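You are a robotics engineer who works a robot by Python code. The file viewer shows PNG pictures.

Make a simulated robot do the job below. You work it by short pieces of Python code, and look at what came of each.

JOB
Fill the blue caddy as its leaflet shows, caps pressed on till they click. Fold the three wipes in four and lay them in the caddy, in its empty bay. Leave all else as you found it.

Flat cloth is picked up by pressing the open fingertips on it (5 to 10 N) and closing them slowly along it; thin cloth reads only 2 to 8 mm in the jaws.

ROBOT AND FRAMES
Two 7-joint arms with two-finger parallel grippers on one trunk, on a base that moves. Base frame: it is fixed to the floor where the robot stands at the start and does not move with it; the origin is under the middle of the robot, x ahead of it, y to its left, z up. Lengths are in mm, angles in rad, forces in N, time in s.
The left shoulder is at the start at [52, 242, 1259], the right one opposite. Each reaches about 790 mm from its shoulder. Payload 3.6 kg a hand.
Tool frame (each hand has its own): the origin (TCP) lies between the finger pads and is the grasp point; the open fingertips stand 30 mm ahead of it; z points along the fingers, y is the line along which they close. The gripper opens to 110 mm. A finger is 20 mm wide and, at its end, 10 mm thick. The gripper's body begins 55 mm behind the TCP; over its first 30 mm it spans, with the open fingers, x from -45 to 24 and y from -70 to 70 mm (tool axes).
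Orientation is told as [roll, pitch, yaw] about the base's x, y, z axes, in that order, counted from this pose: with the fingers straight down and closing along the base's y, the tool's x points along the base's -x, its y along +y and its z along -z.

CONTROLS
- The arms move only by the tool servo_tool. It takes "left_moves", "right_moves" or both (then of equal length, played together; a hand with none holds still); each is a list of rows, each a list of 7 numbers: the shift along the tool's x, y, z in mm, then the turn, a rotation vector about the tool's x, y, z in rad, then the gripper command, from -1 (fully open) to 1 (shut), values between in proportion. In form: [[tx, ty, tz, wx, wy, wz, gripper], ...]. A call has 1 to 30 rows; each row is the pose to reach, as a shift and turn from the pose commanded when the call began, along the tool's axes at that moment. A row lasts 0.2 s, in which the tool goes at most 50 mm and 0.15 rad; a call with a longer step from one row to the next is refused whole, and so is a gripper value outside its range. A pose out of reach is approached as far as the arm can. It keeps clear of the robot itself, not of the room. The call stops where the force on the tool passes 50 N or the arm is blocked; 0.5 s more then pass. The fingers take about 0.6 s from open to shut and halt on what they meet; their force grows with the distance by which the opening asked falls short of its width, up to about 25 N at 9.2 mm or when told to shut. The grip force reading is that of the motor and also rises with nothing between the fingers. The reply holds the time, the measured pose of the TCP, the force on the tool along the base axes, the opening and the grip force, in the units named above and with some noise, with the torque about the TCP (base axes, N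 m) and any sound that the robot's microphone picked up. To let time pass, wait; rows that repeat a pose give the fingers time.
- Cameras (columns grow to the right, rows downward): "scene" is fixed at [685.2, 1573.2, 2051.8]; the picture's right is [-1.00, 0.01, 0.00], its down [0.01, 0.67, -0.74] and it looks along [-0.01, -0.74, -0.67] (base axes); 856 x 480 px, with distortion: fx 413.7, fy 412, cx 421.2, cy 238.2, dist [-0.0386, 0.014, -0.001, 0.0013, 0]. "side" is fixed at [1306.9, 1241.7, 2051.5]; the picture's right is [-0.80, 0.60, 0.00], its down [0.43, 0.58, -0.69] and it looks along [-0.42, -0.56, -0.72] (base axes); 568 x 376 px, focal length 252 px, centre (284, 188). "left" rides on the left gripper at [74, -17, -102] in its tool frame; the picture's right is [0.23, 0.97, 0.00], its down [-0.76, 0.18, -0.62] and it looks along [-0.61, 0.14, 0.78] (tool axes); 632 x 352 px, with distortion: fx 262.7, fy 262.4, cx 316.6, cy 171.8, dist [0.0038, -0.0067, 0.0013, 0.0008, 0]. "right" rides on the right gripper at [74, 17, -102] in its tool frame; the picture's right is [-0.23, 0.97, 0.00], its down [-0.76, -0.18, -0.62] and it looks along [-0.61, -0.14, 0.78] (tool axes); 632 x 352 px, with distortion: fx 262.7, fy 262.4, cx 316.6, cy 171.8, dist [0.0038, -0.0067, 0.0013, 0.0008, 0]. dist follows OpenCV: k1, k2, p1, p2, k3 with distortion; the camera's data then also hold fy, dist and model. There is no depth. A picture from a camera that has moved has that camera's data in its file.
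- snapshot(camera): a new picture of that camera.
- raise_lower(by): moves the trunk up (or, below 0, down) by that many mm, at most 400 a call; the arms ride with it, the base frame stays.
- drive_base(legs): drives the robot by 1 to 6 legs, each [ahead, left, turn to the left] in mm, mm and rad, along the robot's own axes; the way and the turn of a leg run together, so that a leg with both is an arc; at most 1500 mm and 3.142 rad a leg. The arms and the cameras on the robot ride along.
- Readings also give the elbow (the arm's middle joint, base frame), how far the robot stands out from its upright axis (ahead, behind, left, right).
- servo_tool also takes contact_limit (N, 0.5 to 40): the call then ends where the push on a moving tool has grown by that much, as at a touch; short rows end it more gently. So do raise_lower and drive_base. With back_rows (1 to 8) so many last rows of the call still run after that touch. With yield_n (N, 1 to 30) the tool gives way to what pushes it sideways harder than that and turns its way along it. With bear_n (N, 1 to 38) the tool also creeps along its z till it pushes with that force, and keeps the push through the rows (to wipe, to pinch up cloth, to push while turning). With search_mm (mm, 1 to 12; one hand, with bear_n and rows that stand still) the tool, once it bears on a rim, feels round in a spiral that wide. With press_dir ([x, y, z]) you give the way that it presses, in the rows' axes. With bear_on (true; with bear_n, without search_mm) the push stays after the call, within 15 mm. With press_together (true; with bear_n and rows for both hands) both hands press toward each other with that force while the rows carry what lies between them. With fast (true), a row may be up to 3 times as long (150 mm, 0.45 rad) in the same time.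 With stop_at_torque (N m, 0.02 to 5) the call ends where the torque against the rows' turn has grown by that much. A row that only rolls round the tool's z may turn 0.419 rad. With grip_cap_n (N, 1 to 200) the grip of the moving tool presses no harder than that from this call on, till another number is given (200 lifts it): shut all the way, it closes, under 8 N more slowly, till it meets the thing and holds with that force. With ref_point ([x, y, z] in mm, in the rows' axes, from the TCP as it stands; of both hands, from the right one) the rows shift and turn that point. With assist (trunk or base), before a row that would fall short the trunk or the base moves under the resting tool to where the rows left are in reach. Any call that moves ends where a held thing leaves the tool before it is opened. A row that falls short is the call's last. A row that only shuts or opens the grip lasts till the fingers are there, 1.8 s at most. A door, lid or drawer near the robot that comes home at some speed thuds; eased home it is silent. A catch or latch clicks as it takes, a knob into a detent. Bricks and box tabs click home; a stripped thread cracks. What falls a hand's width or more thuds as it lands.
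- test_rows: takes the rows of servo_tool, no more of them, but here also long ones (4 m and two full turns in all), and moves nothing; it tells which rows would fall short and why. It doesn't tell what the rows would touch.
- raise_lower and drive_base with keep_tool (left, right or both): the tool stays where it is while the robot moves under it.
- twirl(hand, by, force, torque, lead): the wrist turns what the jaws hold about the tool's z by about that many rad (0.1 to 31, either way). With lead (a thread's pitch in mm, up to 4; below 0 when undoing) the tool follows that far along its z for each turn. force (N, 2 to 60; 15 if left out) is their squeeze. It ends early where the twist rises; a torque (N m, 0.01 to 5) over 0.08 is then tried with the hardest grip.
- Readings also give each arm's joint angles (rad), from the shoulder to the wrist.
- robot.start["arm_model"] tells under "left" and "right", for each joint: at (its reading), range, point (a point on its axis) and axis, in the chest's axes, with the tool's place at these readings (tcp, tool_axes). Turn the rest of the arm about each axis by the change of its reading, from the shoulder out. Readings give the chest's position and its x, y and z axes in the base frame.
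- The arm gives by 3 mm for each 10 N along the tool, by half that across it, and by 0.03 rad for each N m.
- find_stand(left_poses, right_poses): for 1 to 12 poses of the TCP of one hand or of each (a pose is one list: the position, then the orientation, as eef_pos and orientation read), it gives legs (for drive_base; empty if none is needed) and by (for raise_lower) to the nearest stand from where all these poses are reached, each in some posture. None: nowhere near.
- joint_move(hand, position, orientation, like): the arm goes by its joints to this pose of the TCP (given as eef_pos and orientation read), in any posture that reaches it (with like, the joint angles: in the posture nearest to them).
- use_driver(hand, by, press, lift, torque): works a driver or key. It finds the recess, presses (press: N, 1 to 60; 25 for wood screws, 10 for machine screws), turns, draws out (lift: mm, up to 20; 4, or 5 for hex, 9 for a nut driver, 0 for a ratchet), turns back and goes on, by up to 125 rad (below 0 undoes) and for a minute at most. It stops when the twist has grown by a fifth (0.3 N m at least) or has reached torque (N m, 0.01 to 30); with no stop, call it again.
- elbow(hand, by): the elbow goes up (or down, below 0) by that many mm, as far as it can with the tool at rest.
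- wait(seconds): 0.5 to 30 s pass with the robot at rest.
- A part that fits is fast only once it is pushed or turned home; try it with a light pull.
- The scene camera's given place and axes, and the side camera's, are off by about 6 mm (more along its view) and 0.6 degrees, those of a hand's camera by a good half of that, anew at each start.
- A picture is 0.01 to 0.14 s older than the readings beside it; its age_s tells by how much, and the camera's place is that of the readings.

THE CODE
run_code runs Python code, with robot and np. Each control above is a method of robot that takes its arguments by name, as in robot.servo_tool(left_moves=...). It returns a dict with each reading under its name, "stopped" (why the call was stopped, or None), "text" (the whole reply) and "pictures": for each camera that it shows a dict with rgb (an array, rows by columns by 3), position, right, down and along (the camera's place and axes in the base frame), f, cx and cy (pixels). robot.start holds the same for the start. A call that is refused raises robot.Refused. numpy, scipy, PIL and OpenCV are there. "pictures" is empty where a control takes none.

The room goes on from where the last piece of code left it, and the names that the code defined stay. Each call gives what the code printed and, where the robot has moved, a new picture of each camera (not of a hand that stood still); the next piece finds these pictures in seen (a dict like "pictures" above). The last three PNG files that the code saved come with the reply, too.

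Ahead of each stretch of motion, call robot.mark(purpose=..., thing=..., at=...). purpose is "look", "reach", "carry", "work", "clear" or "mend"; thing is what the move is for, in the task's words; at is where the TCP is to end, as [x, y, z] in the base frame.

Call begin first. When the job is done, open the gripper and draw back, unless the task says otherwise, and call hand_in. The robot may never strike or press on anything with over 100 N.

Request:
begin()

```text
The code runs in /workdir/runs/start0.
clock: 0.0
left_eef_pos: [433.0, 499.1, 1089.3]
left_orientation: [0.0, -0.003, 0.004]
left_wrist_force: [0.0, 0.0, 0.0]
left_torque: [0.0, 0.0, 0.0]
left_grip_width: 110.0
left_finger_force: 0.0
left_joint angles: [1.126, 1.306, -0.845, 1.606, 2.231, -2.222, 1.03]
left_elbow: [149.8, 536.9, 1224.0]
right_eef_pos: [366.6, -262.9, 1020.2]
right_orientation: [-0.002, -0.002, -0.007]
right_wrist_force: [0.0, 0.0, 0.0]
right_torque: [0.0, 0.0, 0.0]
right_grip_width: 110.0
right_finger_force: 0.0
right_joint angles: [1.417, 1.11, -1.468, 2.227, -2.327, 1.874, -2.618]
right_elbow: [213.0, -508.1, 1222.0]
trunk travel left (down, up): [-374.0, 389.0]
robot x, y, heading: [0.3, 0.0, -0.005]
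stands out: [490.0, 270.0, 600.0, 570.0]
chest position: [32.6, 0.1, 1260.7]
chest axes: [[0.996, 0.0, -0.0896], [0.0, 1.0, -0.0001], [0.0896, 0.0001, 0.996]]
at 0 s; pictures: scene, right, left, side
```

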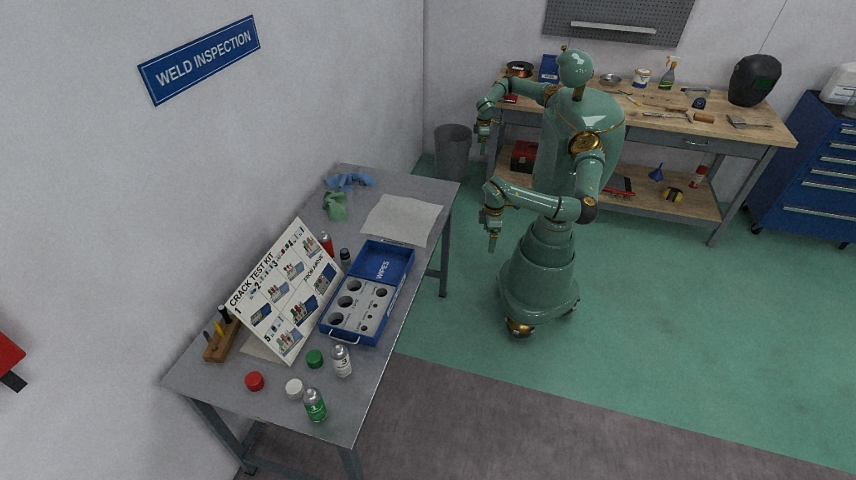

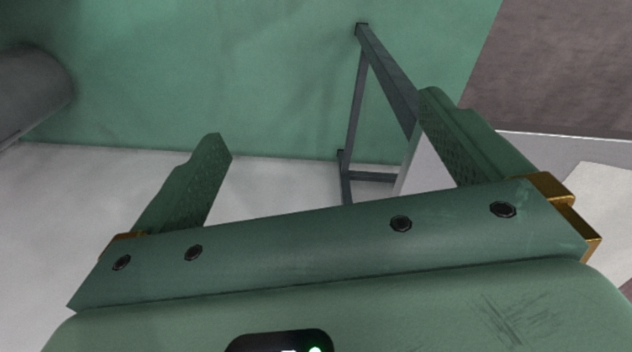

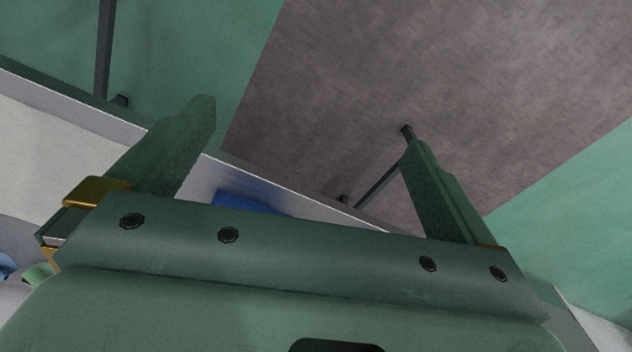

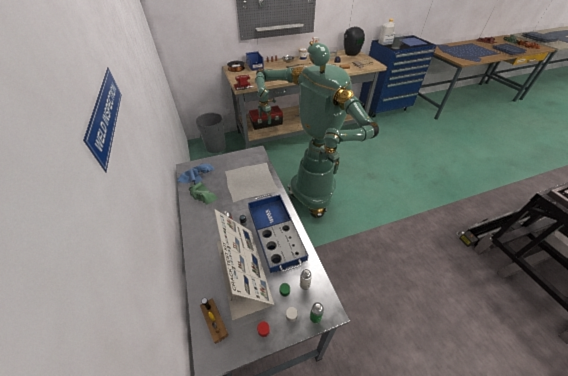

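```python
from PIL import Image
import cv2, os
print(robot.start.keys())
print(os.getcwd())
for k,v in robot.start['pictures'].items():
    print(k,{a:(b if a!='rgb' else b.shape) for a,b in v.items()})
def crop(pic,box,s,name):
    im=Image.fromarray(pic['rgb'] if isinstance(pic,dict) else pic).crop(box)
    im=im.resize((int(im.width*s),int(im.height*s)),Image.LANCZOS); im.save(name); return im
P=robot.start['pictures']
crop(P['scene'],(180,150,480,440),4,'a.png')
crop(P['scene'],(215,205,355,375),7,'b.png')
crop(P['side'],(160,140,360,376),5,'c.png')
print(robot.start['arm_model'])
print([m for m in dir(robot) if not m.startswith('_')])
```

```text
dict_keys(['stopped', 'text', 'clock', 'left_eef_pos', 'left_orientation', 'left_wrist_force', 'left_torque', 'left_grip_width', 'left_finger_force', 'left_joint angles', 'left_elbow', 'right_eef_pos', 'right_orientation', 'right_wrist_force', 'right_torque', 'right_grip_width', 'right_finger_force', 'right_joint angles', 'right_elbow', 'trunk travel left (down, up)', 'robot x, y, heading', 'stands out', 'chest position', 'chest axes', 'pictures', 'arm_model'])
/workdir/runs/start0
scene {'position': array([ 685.2, 1573.2, 2051.8]), 'right': array([-0.9999,  0.0113,  0.    ]), 'down': array([ 0.0075,  0.6674, -0.7447]), 'along': array([-0.0084, -0.7446, -0.6674]), 'f': 413.7, 'cx': 421.2, 'cy': 238.2, 'fy': 412.0, 'dist': array([-0.0386,  0.014 , -0.001 ,  0.0013,  0.    ]), 'model': 'radial', 'age_s': 0.025, 'rgb': (480, 856, 3)}
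right {'position': array([ 292. , -245.1, 1121.6]), 'right': array([ 0.235 ,  0.9721, -0.0018]), 'down': array([ 0.7592, -0.1823,  0.6249]), 'along': array([ 0.607 , -0.1483, -0.7807]), 'f': 262.7, 'cx': 316.6, 'cy': 171.8, 'fy': 262.4, 'dist': array([ 0.0038, -0.0067,  0.0013,  0.0008,  0.    ]), 'model': 'radial', 'age_s': 0.044, 'rgb': (352, 632, 3)}
left {'position': array([ 357.9,  481.9, 1190.7]), 'right': array([-0.231 ,  0.9729, -0.0029]), 'down': array([0.7589, 0.182 , 0.6252]), 'along': array([ 0.6089,  0.1423, -0.7804]), 'f': 262.7, 'cx': 316.6, 'cy': 171.8, 'fy': 262.4, 'dist': array([ 0.0038, -0.0067,  0.0013,  0.0008,  0.    ]), 'model': 'radial', 'age_s': 0.03, 'rgb': (352, 632, 3)}
side {'position': array([1306.9, 1241.7, 2051.5]), 'right': array([-0.8011,  0.5985,  0.    ]), 'down': array([ 0.4309,  0.5767, -0.694 ]), 'along': array([-0.4154, -0.556 , -0.7199]), 'f': 252.5, 'cx': 284.0, 'cy': 188.0, 'age_s': 0.046, 'rgb': (376, 568, 3)}
{'left': {'at': [1.12591, 1.30568, -0.84509, 1.60483, 2.23123, -2.2218, 1.03044], 'range': [[-1.15192, 2.96706], [-0.40143, 2.56563], [-2.56563, 2.56563], [0.03491, 2.51327], [-2.86234, 2.86234], [-2.86234, 2.86234], [-3.00197, 3.00197]], 'point': [[19.5, 173.6, 0.2], [19.5, 241.6, 0.2], [41.6, 331.9, -10.3], [120.6, 537.0, -26.5], [214.0, 543.8, -2.5], [395.8, 499.0, 54.8], [401.0, 499.0, 0.0]], 'axis': [[0.0, -1.0, -0.0001], [0.43, -0.0001, 0.9029], [-0.2366, -0.9651, 0.1126], [0.2566, -0.1739, -0.9507], [-0.9285, 0.2288, -0.2925], [-0.7843, -0.4482, 0.429], [-0.0935, 0.0006, 0.9956]], 'slides': [False, False, False, False, False, False, False], 'tcp': [413.6, 498.9, -134.4], 'tool_axes': [[-0.9956, -0.0041, -0.0935], [-0.004, 1.0, -0.001], [0.0935, -0.0006, -0.9956]]}, 'right': {'at': [1.41686, 1.10968, -1.46782, 2.22652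, -2.32687, 1.87431, -2.61834], 'range': [[-1.15192, 2.96706], [-0.40143, 2.56563], [-2.56563, 2.56563], [0.03491, 2.51327], [-2.86234, 2.86234], [-2.86234, 2.86234], [-3.00197, 3.00197]], 'point': [[19.5, -173.8, 0.2], [19.5, -241.8, 0.2], [60.6, -325.6, -6.2], [182.8, -508.3, -22.0], [249.6, -438.5, -22.9], [336.2, -262.9, -20.2], [341.3, -262.9, -75.0]], 'axis': [[0.0, -1.0, -0.0001], [-0.1529, 0.0001, -0.9882], [0.4397, -0.8956, -0.0681], [0.0612, -0.0458, 0.9971], [0.4422, 0.8968, 0.014], [-0.3789, 0.753, -0.538], [0.0921, -0.0008, -0.9958]], 'slides': [False, False, False, False, False, False, False], 'tcp': [353.7, -263.0, -209.4], 'tool_axes': [[-0.9957, 0.0078, -0.0921], [0.0078, 1.0, -0.0001], [0.0921, -0.0008, -0.9958]]}}
['Refused', 'start']
at 0 s; pictures: a.png, b.png, c.png
```

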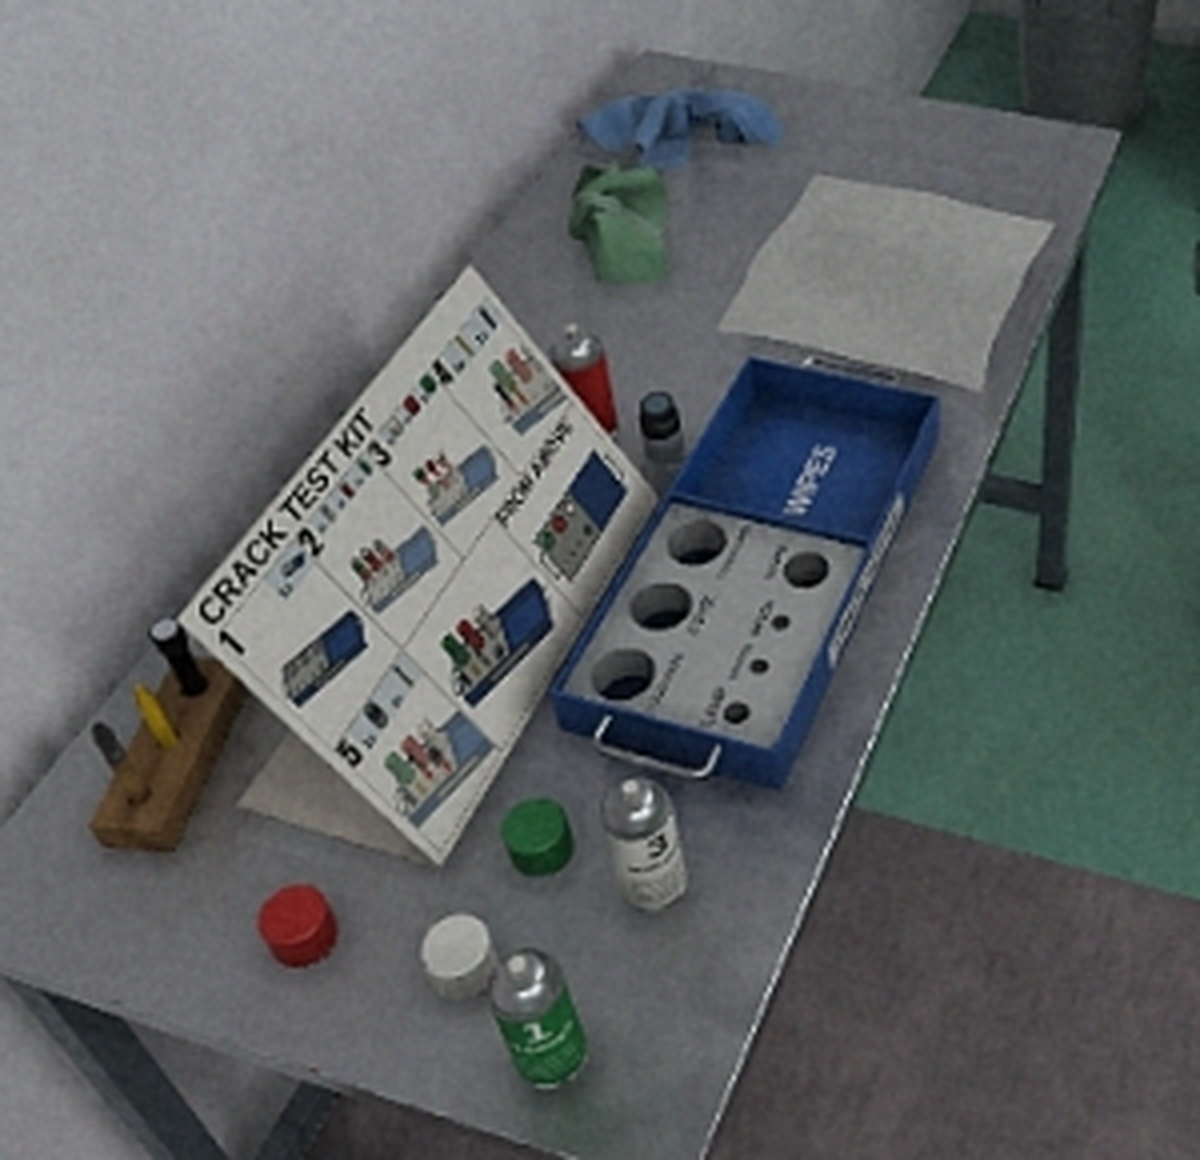

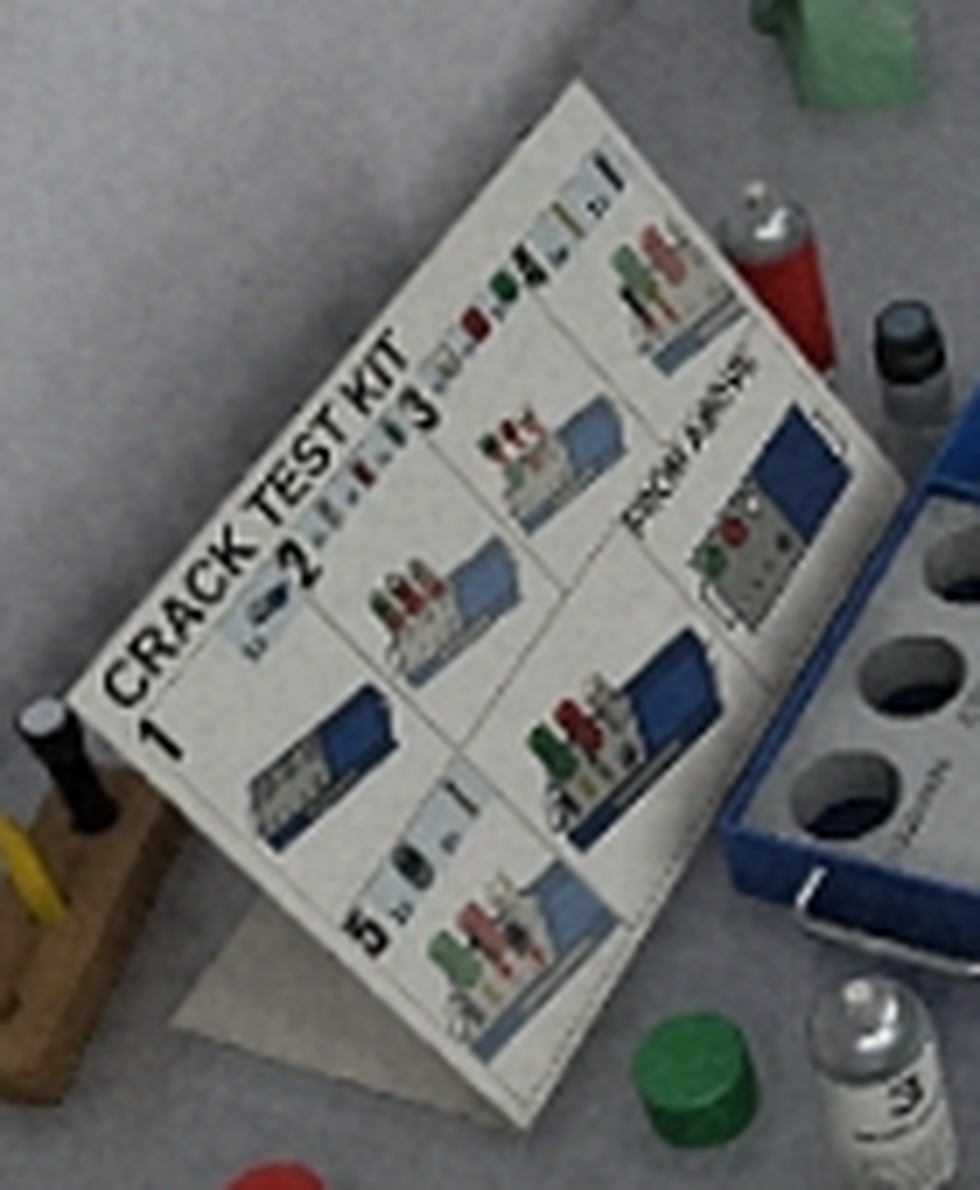

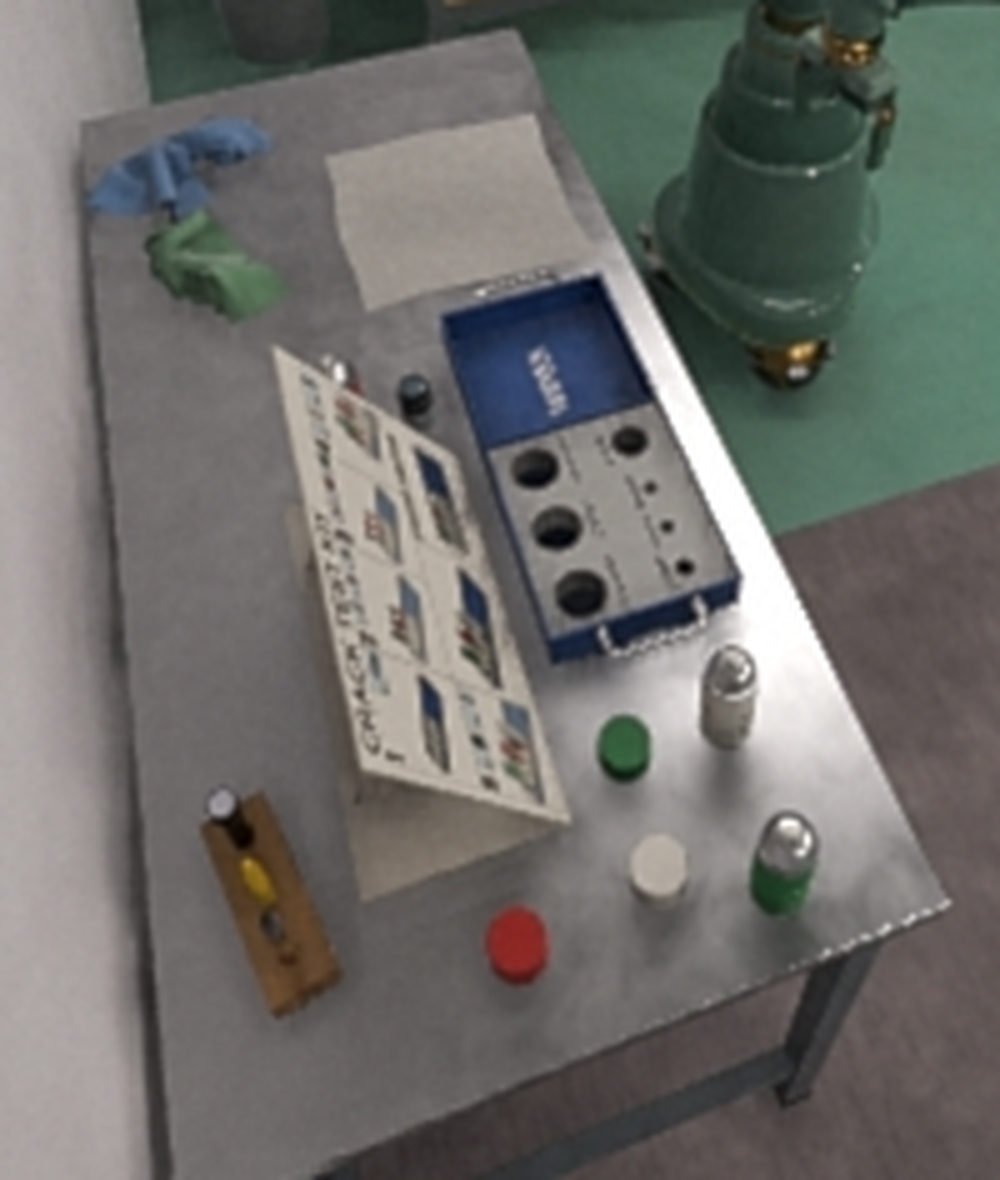

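```python
def Kd(c):
    K=np.array([[c['f'],0,c['cx']],[0,c.get('fy',c['f']),c['cy']],[0,0,1.]])
    return K,np.array(c.get('dist',np.zeros(5)),float)
def camR(c): return np.stack([c['right'],c['down'],c['along']],1).astype(float)
def ray(c,u,v):
    K,d=Kd(c)
    p=cv2.undistortPoints(np.array([[[u,v]]],float),K,d)[0,0]
    r=camR(c)@np.array([p[0],p[1],1.]); return np.array(c['position'],float),r/np.linalg.norm(r)
def onz(c,u,v,z):
    o,r=ray(c,u,v); return o+r*(z-o[2])/r[2]
def proj(c,X):
    X=np.atleast_2d(np.array(X,float)); K,d=Kd(c)
    Y=(X-c['position'])@camR(c)
    p,_=cv2.projectPoints(Y.reshape(-1,1,3),np.zeros(3),np.zeros(3),K,d); return p.reshape(-1,2)
def tri(obs):
    A=np.zeros((3,3));b=np.zeros(3);R=[]
    for c,u,v in obs:
        o,r=ray(c,u,v);M=np.eye(3)-np.outer(r,r);A+=M;b+=M@o;R.append((o,M))
    X=np.linalg.solve(A,b); return X,[float(np.linalg.norm(M@(X-o))) for o,M in R]
def snap(cam,n=1):
    ims=[]
    for i in range(n):
        c=robot.snapshot(camera=cam)['pictures'][cam]; ims.append(c['rgb'].astype(np.float32))
    c=dict(c); c['rgb']=np.clip(np.mean(ims,0)+.5,0,255).astype(np.uint8); return c
S0=snap('scene',12); D0=snap('side',12)
print(robot.snapshot(camera='scene')['text'])
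crop(S0,(150,150,480,470),4,'a.png')
crop(D0,(160,135,360,376),5,'c.png')
```

```text
taken
at 0 s; pictures: a.png, c.png
```

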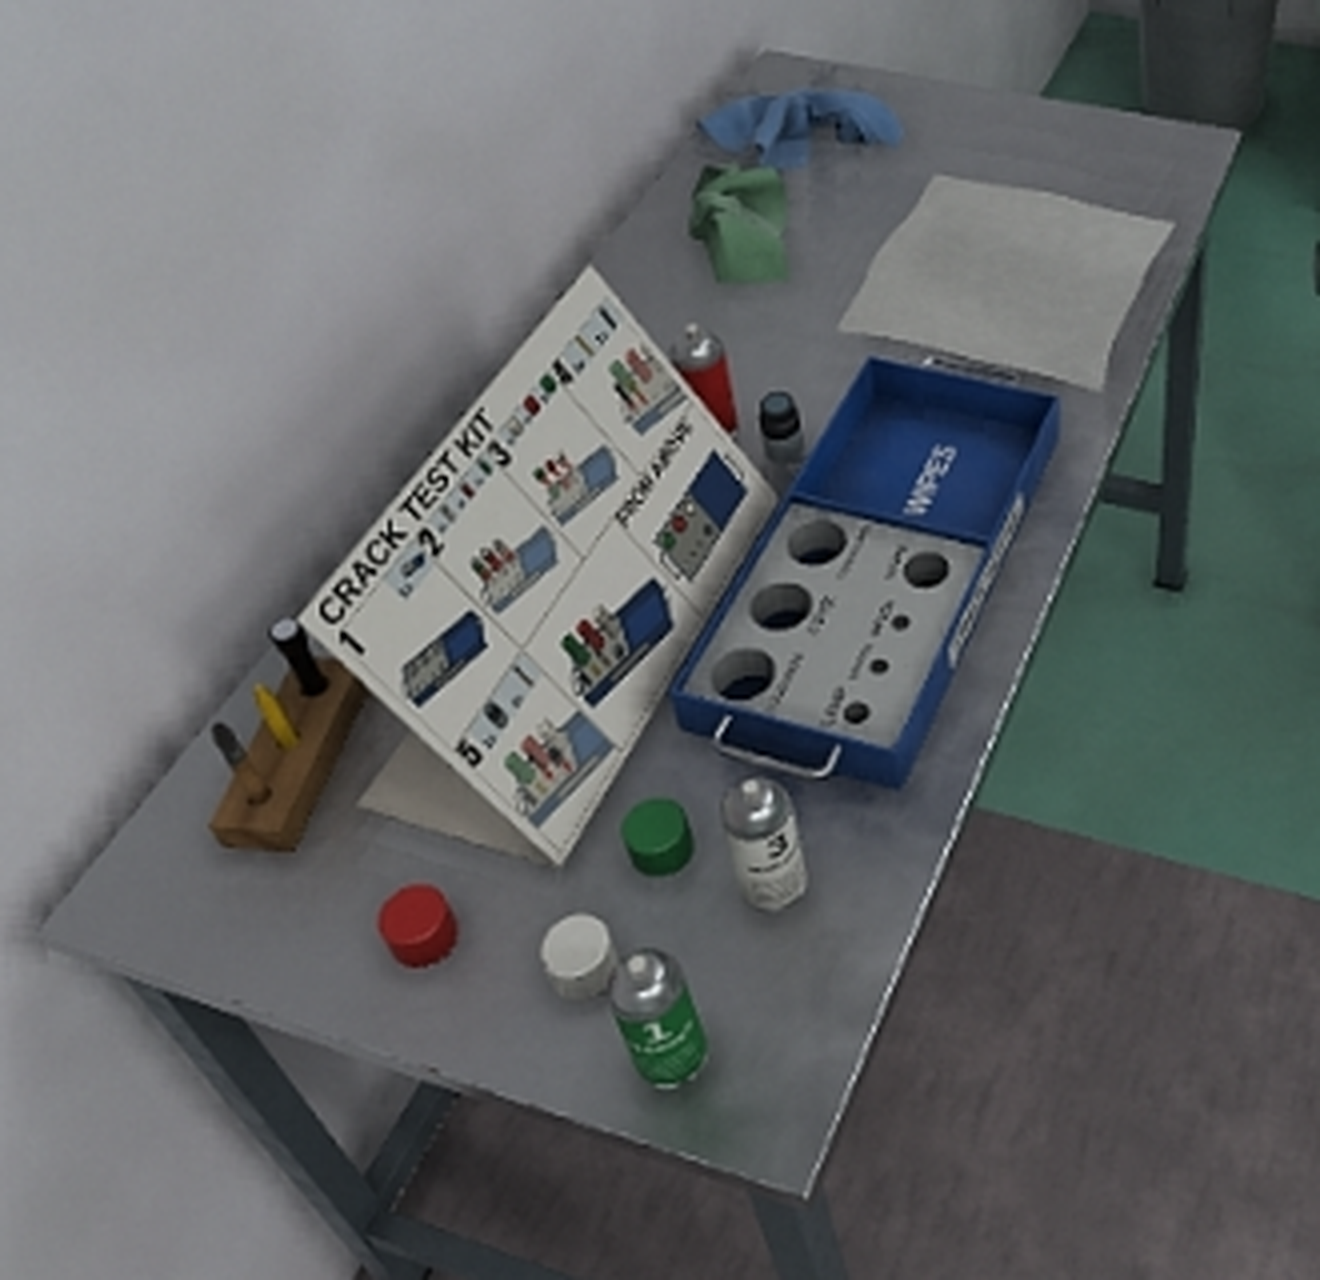

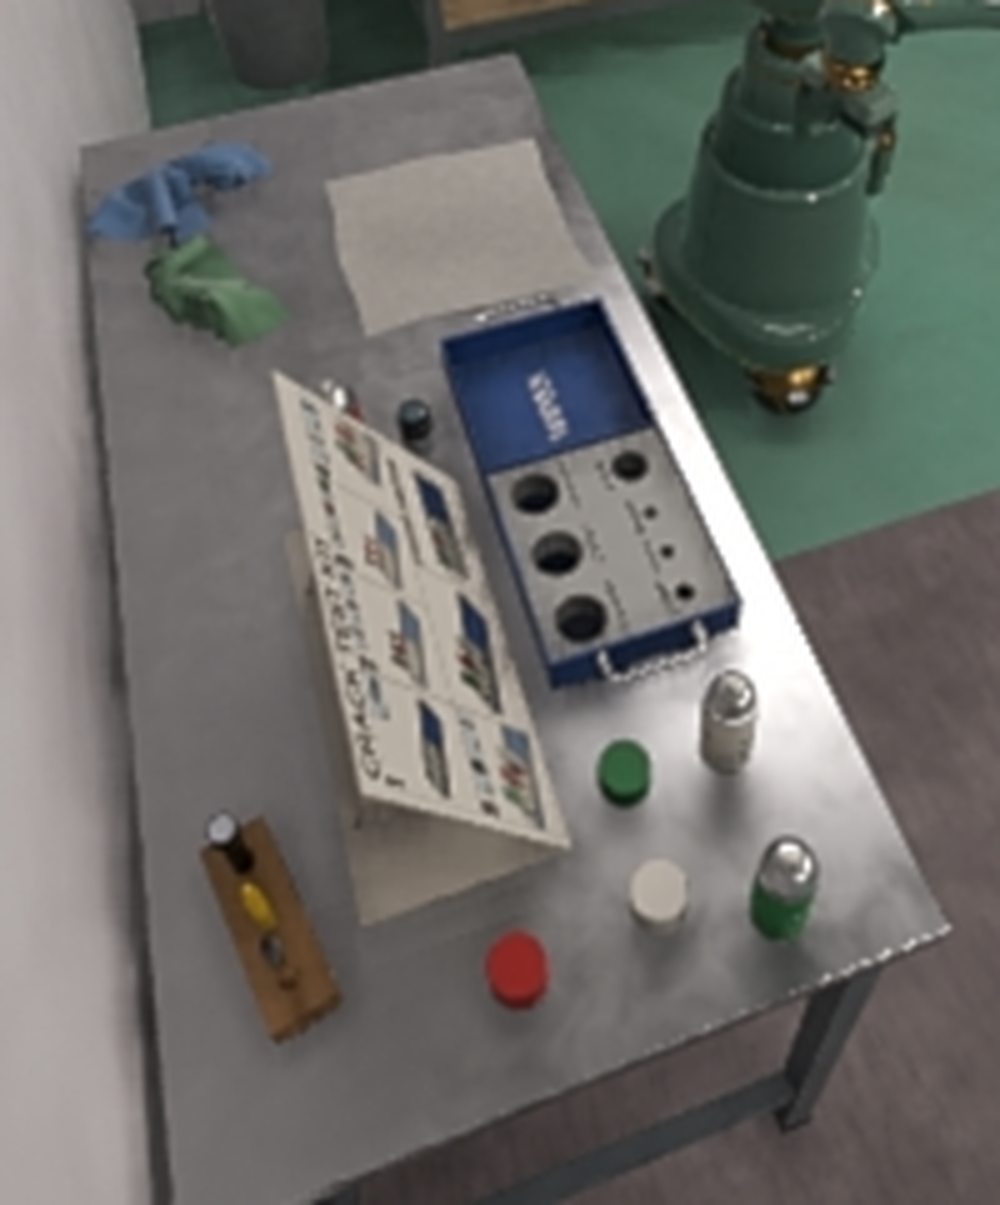

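```python
def uv(X,Y,x0,y0,s): return x0+(X+.5)/s-.5, y0+(Y+.5)/s-.5
pts={
'tab_far_front':((1241,131),(516,55)),
'tab_far_back':((765,48),(80,148)),
'tab_near_front':((808,1196),(950,930)),
'wipe_a':((936,176),(326,183)),
'wipe_b':((1175,224),(533,139)),
'wipe_c':((1102,390),(597,278)),
'wipe_d':((838,328),(367,335)),
'cad_far_back':((868,358),(442,341)),
'cad_far_front':((1060,397),(603,298)),
'cad_near_front':((908,757),(741,600)),
'cad_near_back':((671,692),(548,666)),
'h3':((817,542),(534,493)),
'h2':((781,606),(556,553)),
'h1':((744,673),(581,618)),
'hloupe':((926,569),(630,465)),
'hb':((901,622),(650,512)),
'hc':((879,666),(667,552)),
'hlamp':((856,712),(685,592)),
'redcap':((415,918),(517,965)),
'whitecap':((576,946),(659,890)),
'greencap':((656,826),(624,767)),
'can3top':((751,787),(735,680)),
'can1top':((637,964),(793,850)),
'can2top':((691,328),(331,385)),
'loupe':((778,406),(413,413)),
'lamp':((285,629),(222,827)),
'yellow':((260,688),(249,888)),
'brush':((219,725),(268,940)),
'leaf_top_far':((591,266),(275,371)),
'leaf_top_near':((301,621),(362,794)),
'leaf_bot_near':((559,865),(570,848)),
'leaf_foot_near':((358,803),(364,924)),
'leaf_bot_far':((779,497),(462,480)),
'blue':((800,120),(180,185)),
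'green':((745,220),(210,285)),
}
T={}
for k,(a,b) in pts.items():
    X,e=tri([(S0,*uv(*a,150,150,4)),(D0,*uv(*b,160,135,5))]); T[k]=X
    print(k,X.round(0),np.round(e,1))
```

```text
tab_far_front [ 475. -149.  870.] [10. 10.]
tab_far_back [1098. -342.  874.] [14.5 14.5]
tab_near_front [ 873. 1131.  877.] [6. 6.]
wipe_a [852. -59. 870.] [9.1 9.1]
wipe_b [566.  34. 867.] [7.7 7.7]
wipe_c [657. 316. 867.] [6.1 6.1]
wipe_d [943. 224. 872.] [9.5 9.5]
cad_far_back [895. 336. 929.] [8.3 8.3]
cad_far_front [701. 391. 925.] [8.1 8.1]
cad_near_front [824. 795. 906.] [6. 6.]
cad_near_back [1024.  744.  925.] [7.4 7.4]
h3 [922. 568. 914.] [6.9 6.9]
h2 [946. 644. 915.] [6.4 6.4]
h1 [968. 719. 918.] [7.2 7.2]
hloupe [820. 604. 918.] [6.1 6.1]
hb [839. 663. 916.] [6.3 6.3]
hc [854. 712. 917.] [6.7 6.7]
hlamp [869. 760. 919.] [6.2 6.2]
redcap [1189.  938.  906.] [6.4 6.4]
whitecap [1060.  963.  909.] [6.4 6.4]
greencap [1020.  859.  906.] [6.8 6.8]
can3top [ 924.  893. 1013.] [5.2 5.2]
can1top [ 981. 1031. 1015.] [3.7 3.7]
can2top [1051.  388. 1017.] [8.2 8.2]
loupe [976. 409. 933.] [8.6 8.6]
lamp [1334.  728.  989.] [7.8 7.8]
yellow [1337.  782.  983.] [7.5 7.5]
brush [1341.  836. 1009.] [7.6 7.6]
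leaf_top_far [1114.  435. 1132.] [7.9 7.9]
leaf_top_near [1239.  834. 1130.] [7.8 7.8]
leaf_bot_near [1097.  881.  885.] [7.1 7.1]
leaf_foot_near [1273.  827.  888.] [8.1 8.1]
leaf_bot_far [969. 495. 895.] [7.8 7.8]
blue [1024. -145.  896.] [8.3 8.3]
green [1067.   43.  885.] [7.8 7.8]
at 0 s; pictures: none, as the robot has not moved
```

```python
def rect(c,O,ex,ey,W,H,res):
    xs=np.arange(0,W,res);ys=np.arange(0,H,res)
    X,Y=np.meshgrid(xs,ys)
    Pn=O+X[...,None]*ex+Y[...,None]*ey
    p=proj(c,Pn.reshape(-1,3)).reshape(len(ys),len(xs),2).astype(np.float32)
    out=cv2.remap(c['rgb'],p[...,0],p[...,1],cv2.INTER_CUBIC)
    out[((Pn-c['position'])@c['along'])<=1]=0
    return out
src=np.float32([uv(301,621,150,150,4),uv(591,266,150,150,4),uv(779,497,150,150,4),uv(559,865,150,150,4)])
H_=cv2.getPerspectiveTransform(src,np.float32([[0,0],[1260,0],[1260,890],[0,890]]))
Image.fromarray(cv2.warpPerspective(S0['rgb'],H_,(1260,890),flags=cv2.INTER_LANCZOS4)).save('a.png')
O=np.array([475,-149,872.]);ang=np.arctan2(398,1280)
ea=np.array([np.cos(ang),-np.sin(ang),0]);eb=np.array([np.sin(ang),np.cos(ang),0]);ez=np.array([0,0,1.])
Image.fromarray(rect(S0,O+ea*720+eb*1400,-eb,-ea,1480,800,1)).save('b.png')
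Image.fromarray(rect(D0,O+ea*720+eb*1400,-eb,-ea,1480,800,1)).save('c.png')
for k,X in T.items(): print(k,np.round([(X-O)@ea,(X-O)@eb,X[2]-O[2]]))
print(np.round([(-O)@ea,(-O)@eb]),ang)
```

```text
tab_far_front [ 0. -0. -2.]
tab_far_back [653.   1.   2.]
tab_near_front [   0. 1340.    5.]
wipe_a [333. 197.  -2.]
wipe_b [ 33. 202.  -5.]
wipe_c [ 35. 498.  -5.]
wipe_d [336. 495.  -0.]
cad_far_back [257. 587.  57.]
cad_far_front [ 55. 582.  53.]
cad_near_front [  53. 1005.   34.]
cad_near_back [ 259. 1016.   53.]
h3 [214. 818.  42.]
h2 [214. 897.  43.]
h1 [213. 975.  46.]
hloupe [106. 821.  46.]
hb [106. 883.  44.]
hc [106. 934.  45.]
hlamp [106. 985.  47.]
redcap [ 359. 1250.   34.]
whitecap [ 229. 1236.   37.]
greencap [ 221. 1124.   34.]
can3top [ 120. 1128.  141.]
can1top [ 133. 1277.  143.]
can2top [391. 684. 145.]
loupe [313. 682.  61.]
lamp [ 560. 1092.  117.]
yellow [ 547. 1145.  111.]
brush [ 534. 1198.  137.]
leaf_top_far [436. 748. 260.]
leaf_top_near [ 437. 1165.  258.]
leaf_bot_near [ 288. 1168.   13.]
leaf_foot_near [ 473. 1169.   16.]
leaf_bot_far [281. 761.  23.]
blue [523. 166.  24.]
green [508. 359.  13.]
[-498.    1.] 0.3014607482874441
at 0 s; pictures: a.png, b.png, c.png
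```

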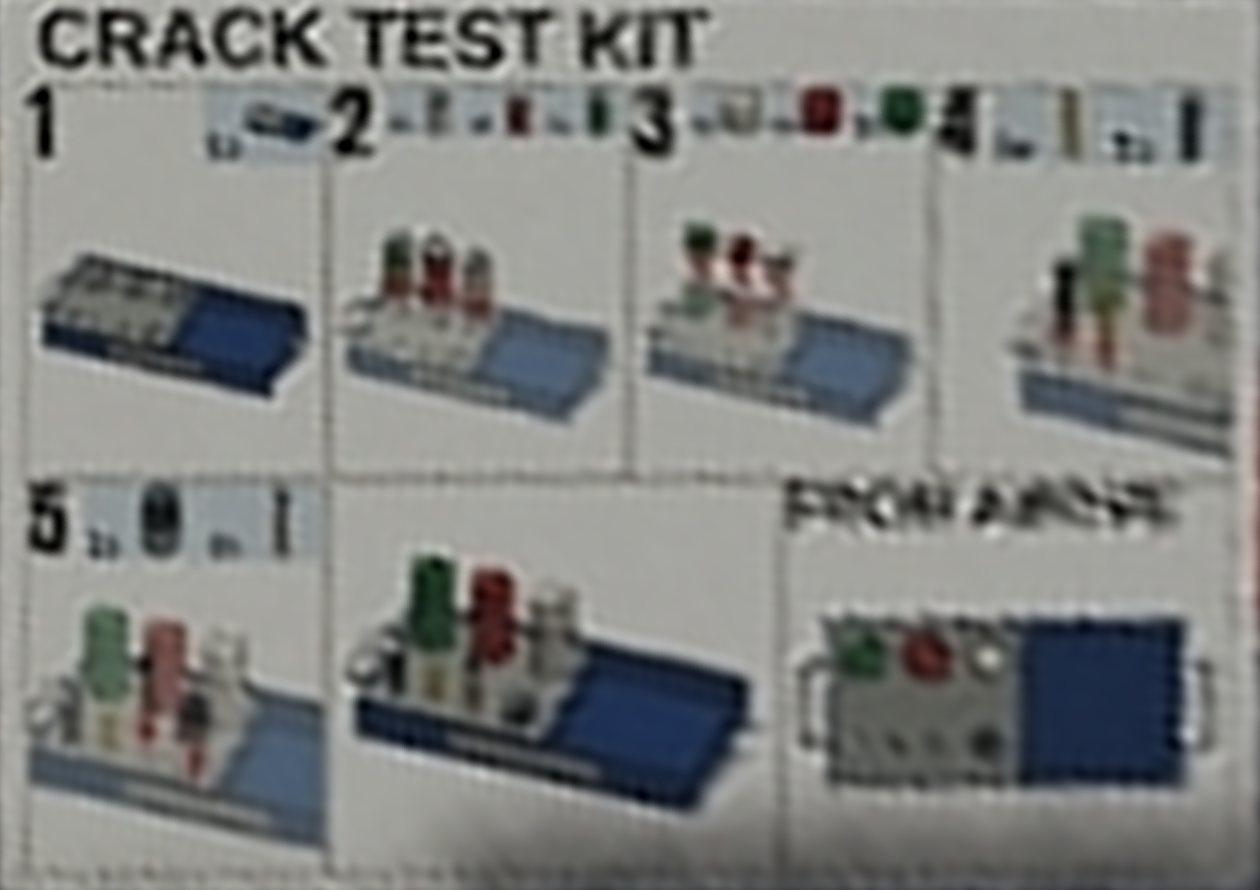

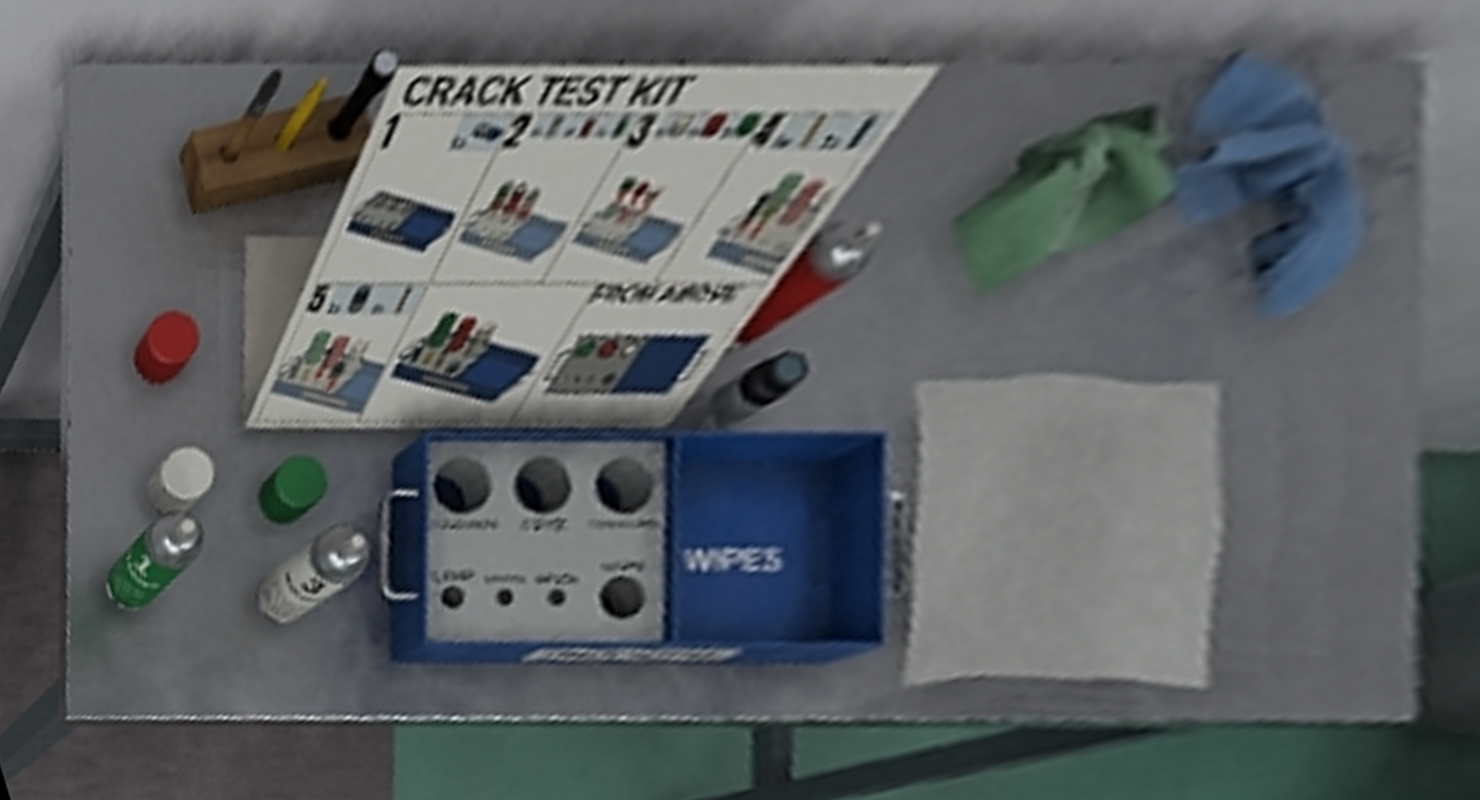

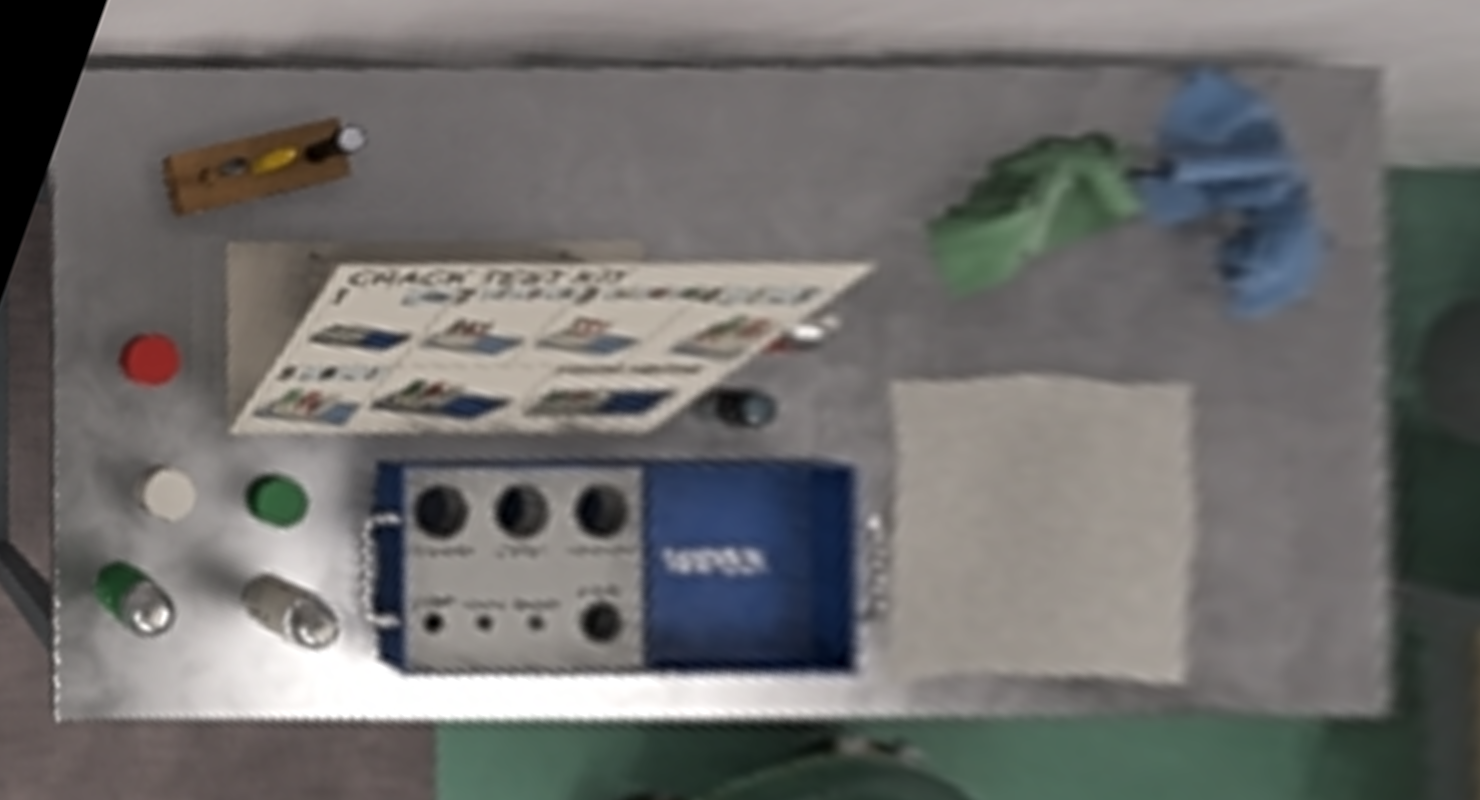

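```python
from scipy.spatial.transform import Rotation as Rot
crop(S0,(440,30,680,360),4,'a.png')
crop(D0,(240,25,400,230),6,'b.png')
Image.fromarray(np.hstack([rect(S0,np.array([500,500,40.]),-np.array([0,1.,0]),-np.array([1.,0,0]),1000,1000,1.5),rect(D0,np.array([500,500,40.]),-np.array([0,1.,0]),-np.array([1.,0,0]),1000,1000,1.5)])).save('c.png')
def W(a,b,h=0): return O+ea*a+eb*b+ez*h
def Tb(X): X=np.array(X,float)-O; return np.array([X@ea,X@eb,X[2]])
def pose(a,b,h,r=0,p=0,y=0): return [*map(float,W(a,b,h)),r,p,y-ang]
for nm,kw in {'lamp':dict(left_poses=[pose(560,1092,100),pose(560,1092,200)]),
 'cans':dict(left_poses=[pose(120,1128,110),pose(133,1277,110),pose(214,818,200),pose(359,1250,30)],right_poses=[pose(391,684,110),pose(214,897,200)]),
 'cloth':dict(left_poses=[pose(508,359,30)],right_poses=[pose(523,166,30)])}.items():
    r=robot.find_stand(**kw); print(nm,{k:v for k,v in r.items() if k!='pictures'})
```

```text
lamp {'stopped': None, 'text': 'legs: [[600.0, 675.0, 0.0], [0.0, 0.0, -1.047]]\nby: -100.0', 'legs': [[600.0, 675.0, 0.0], [0.0, 0.0, -1.047]], 'by': -100.0}
cans {'stopped': None, 'text': 'legs: [[600.0, 750.0, 0.0], [0.0, 0.0, -0.262]]\nby: 0.0', 'legs': [[600.0, 750.0, 0.0], [0.0, 0.0, -0.262]], 'by': 0.0}
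cloth {'stopped': None, 'text': 'legs: [[675.0, -525.0, 0.0], [0.0, 0.0, 0.524]]\nby: -300.0', 'legs': [[675.0, -525.0, 0.0], [0.0, 0.0, 0.524]], 'by': -300.0}
at 0 s; pictures: scene, side, a.png, b.png, c.png
```

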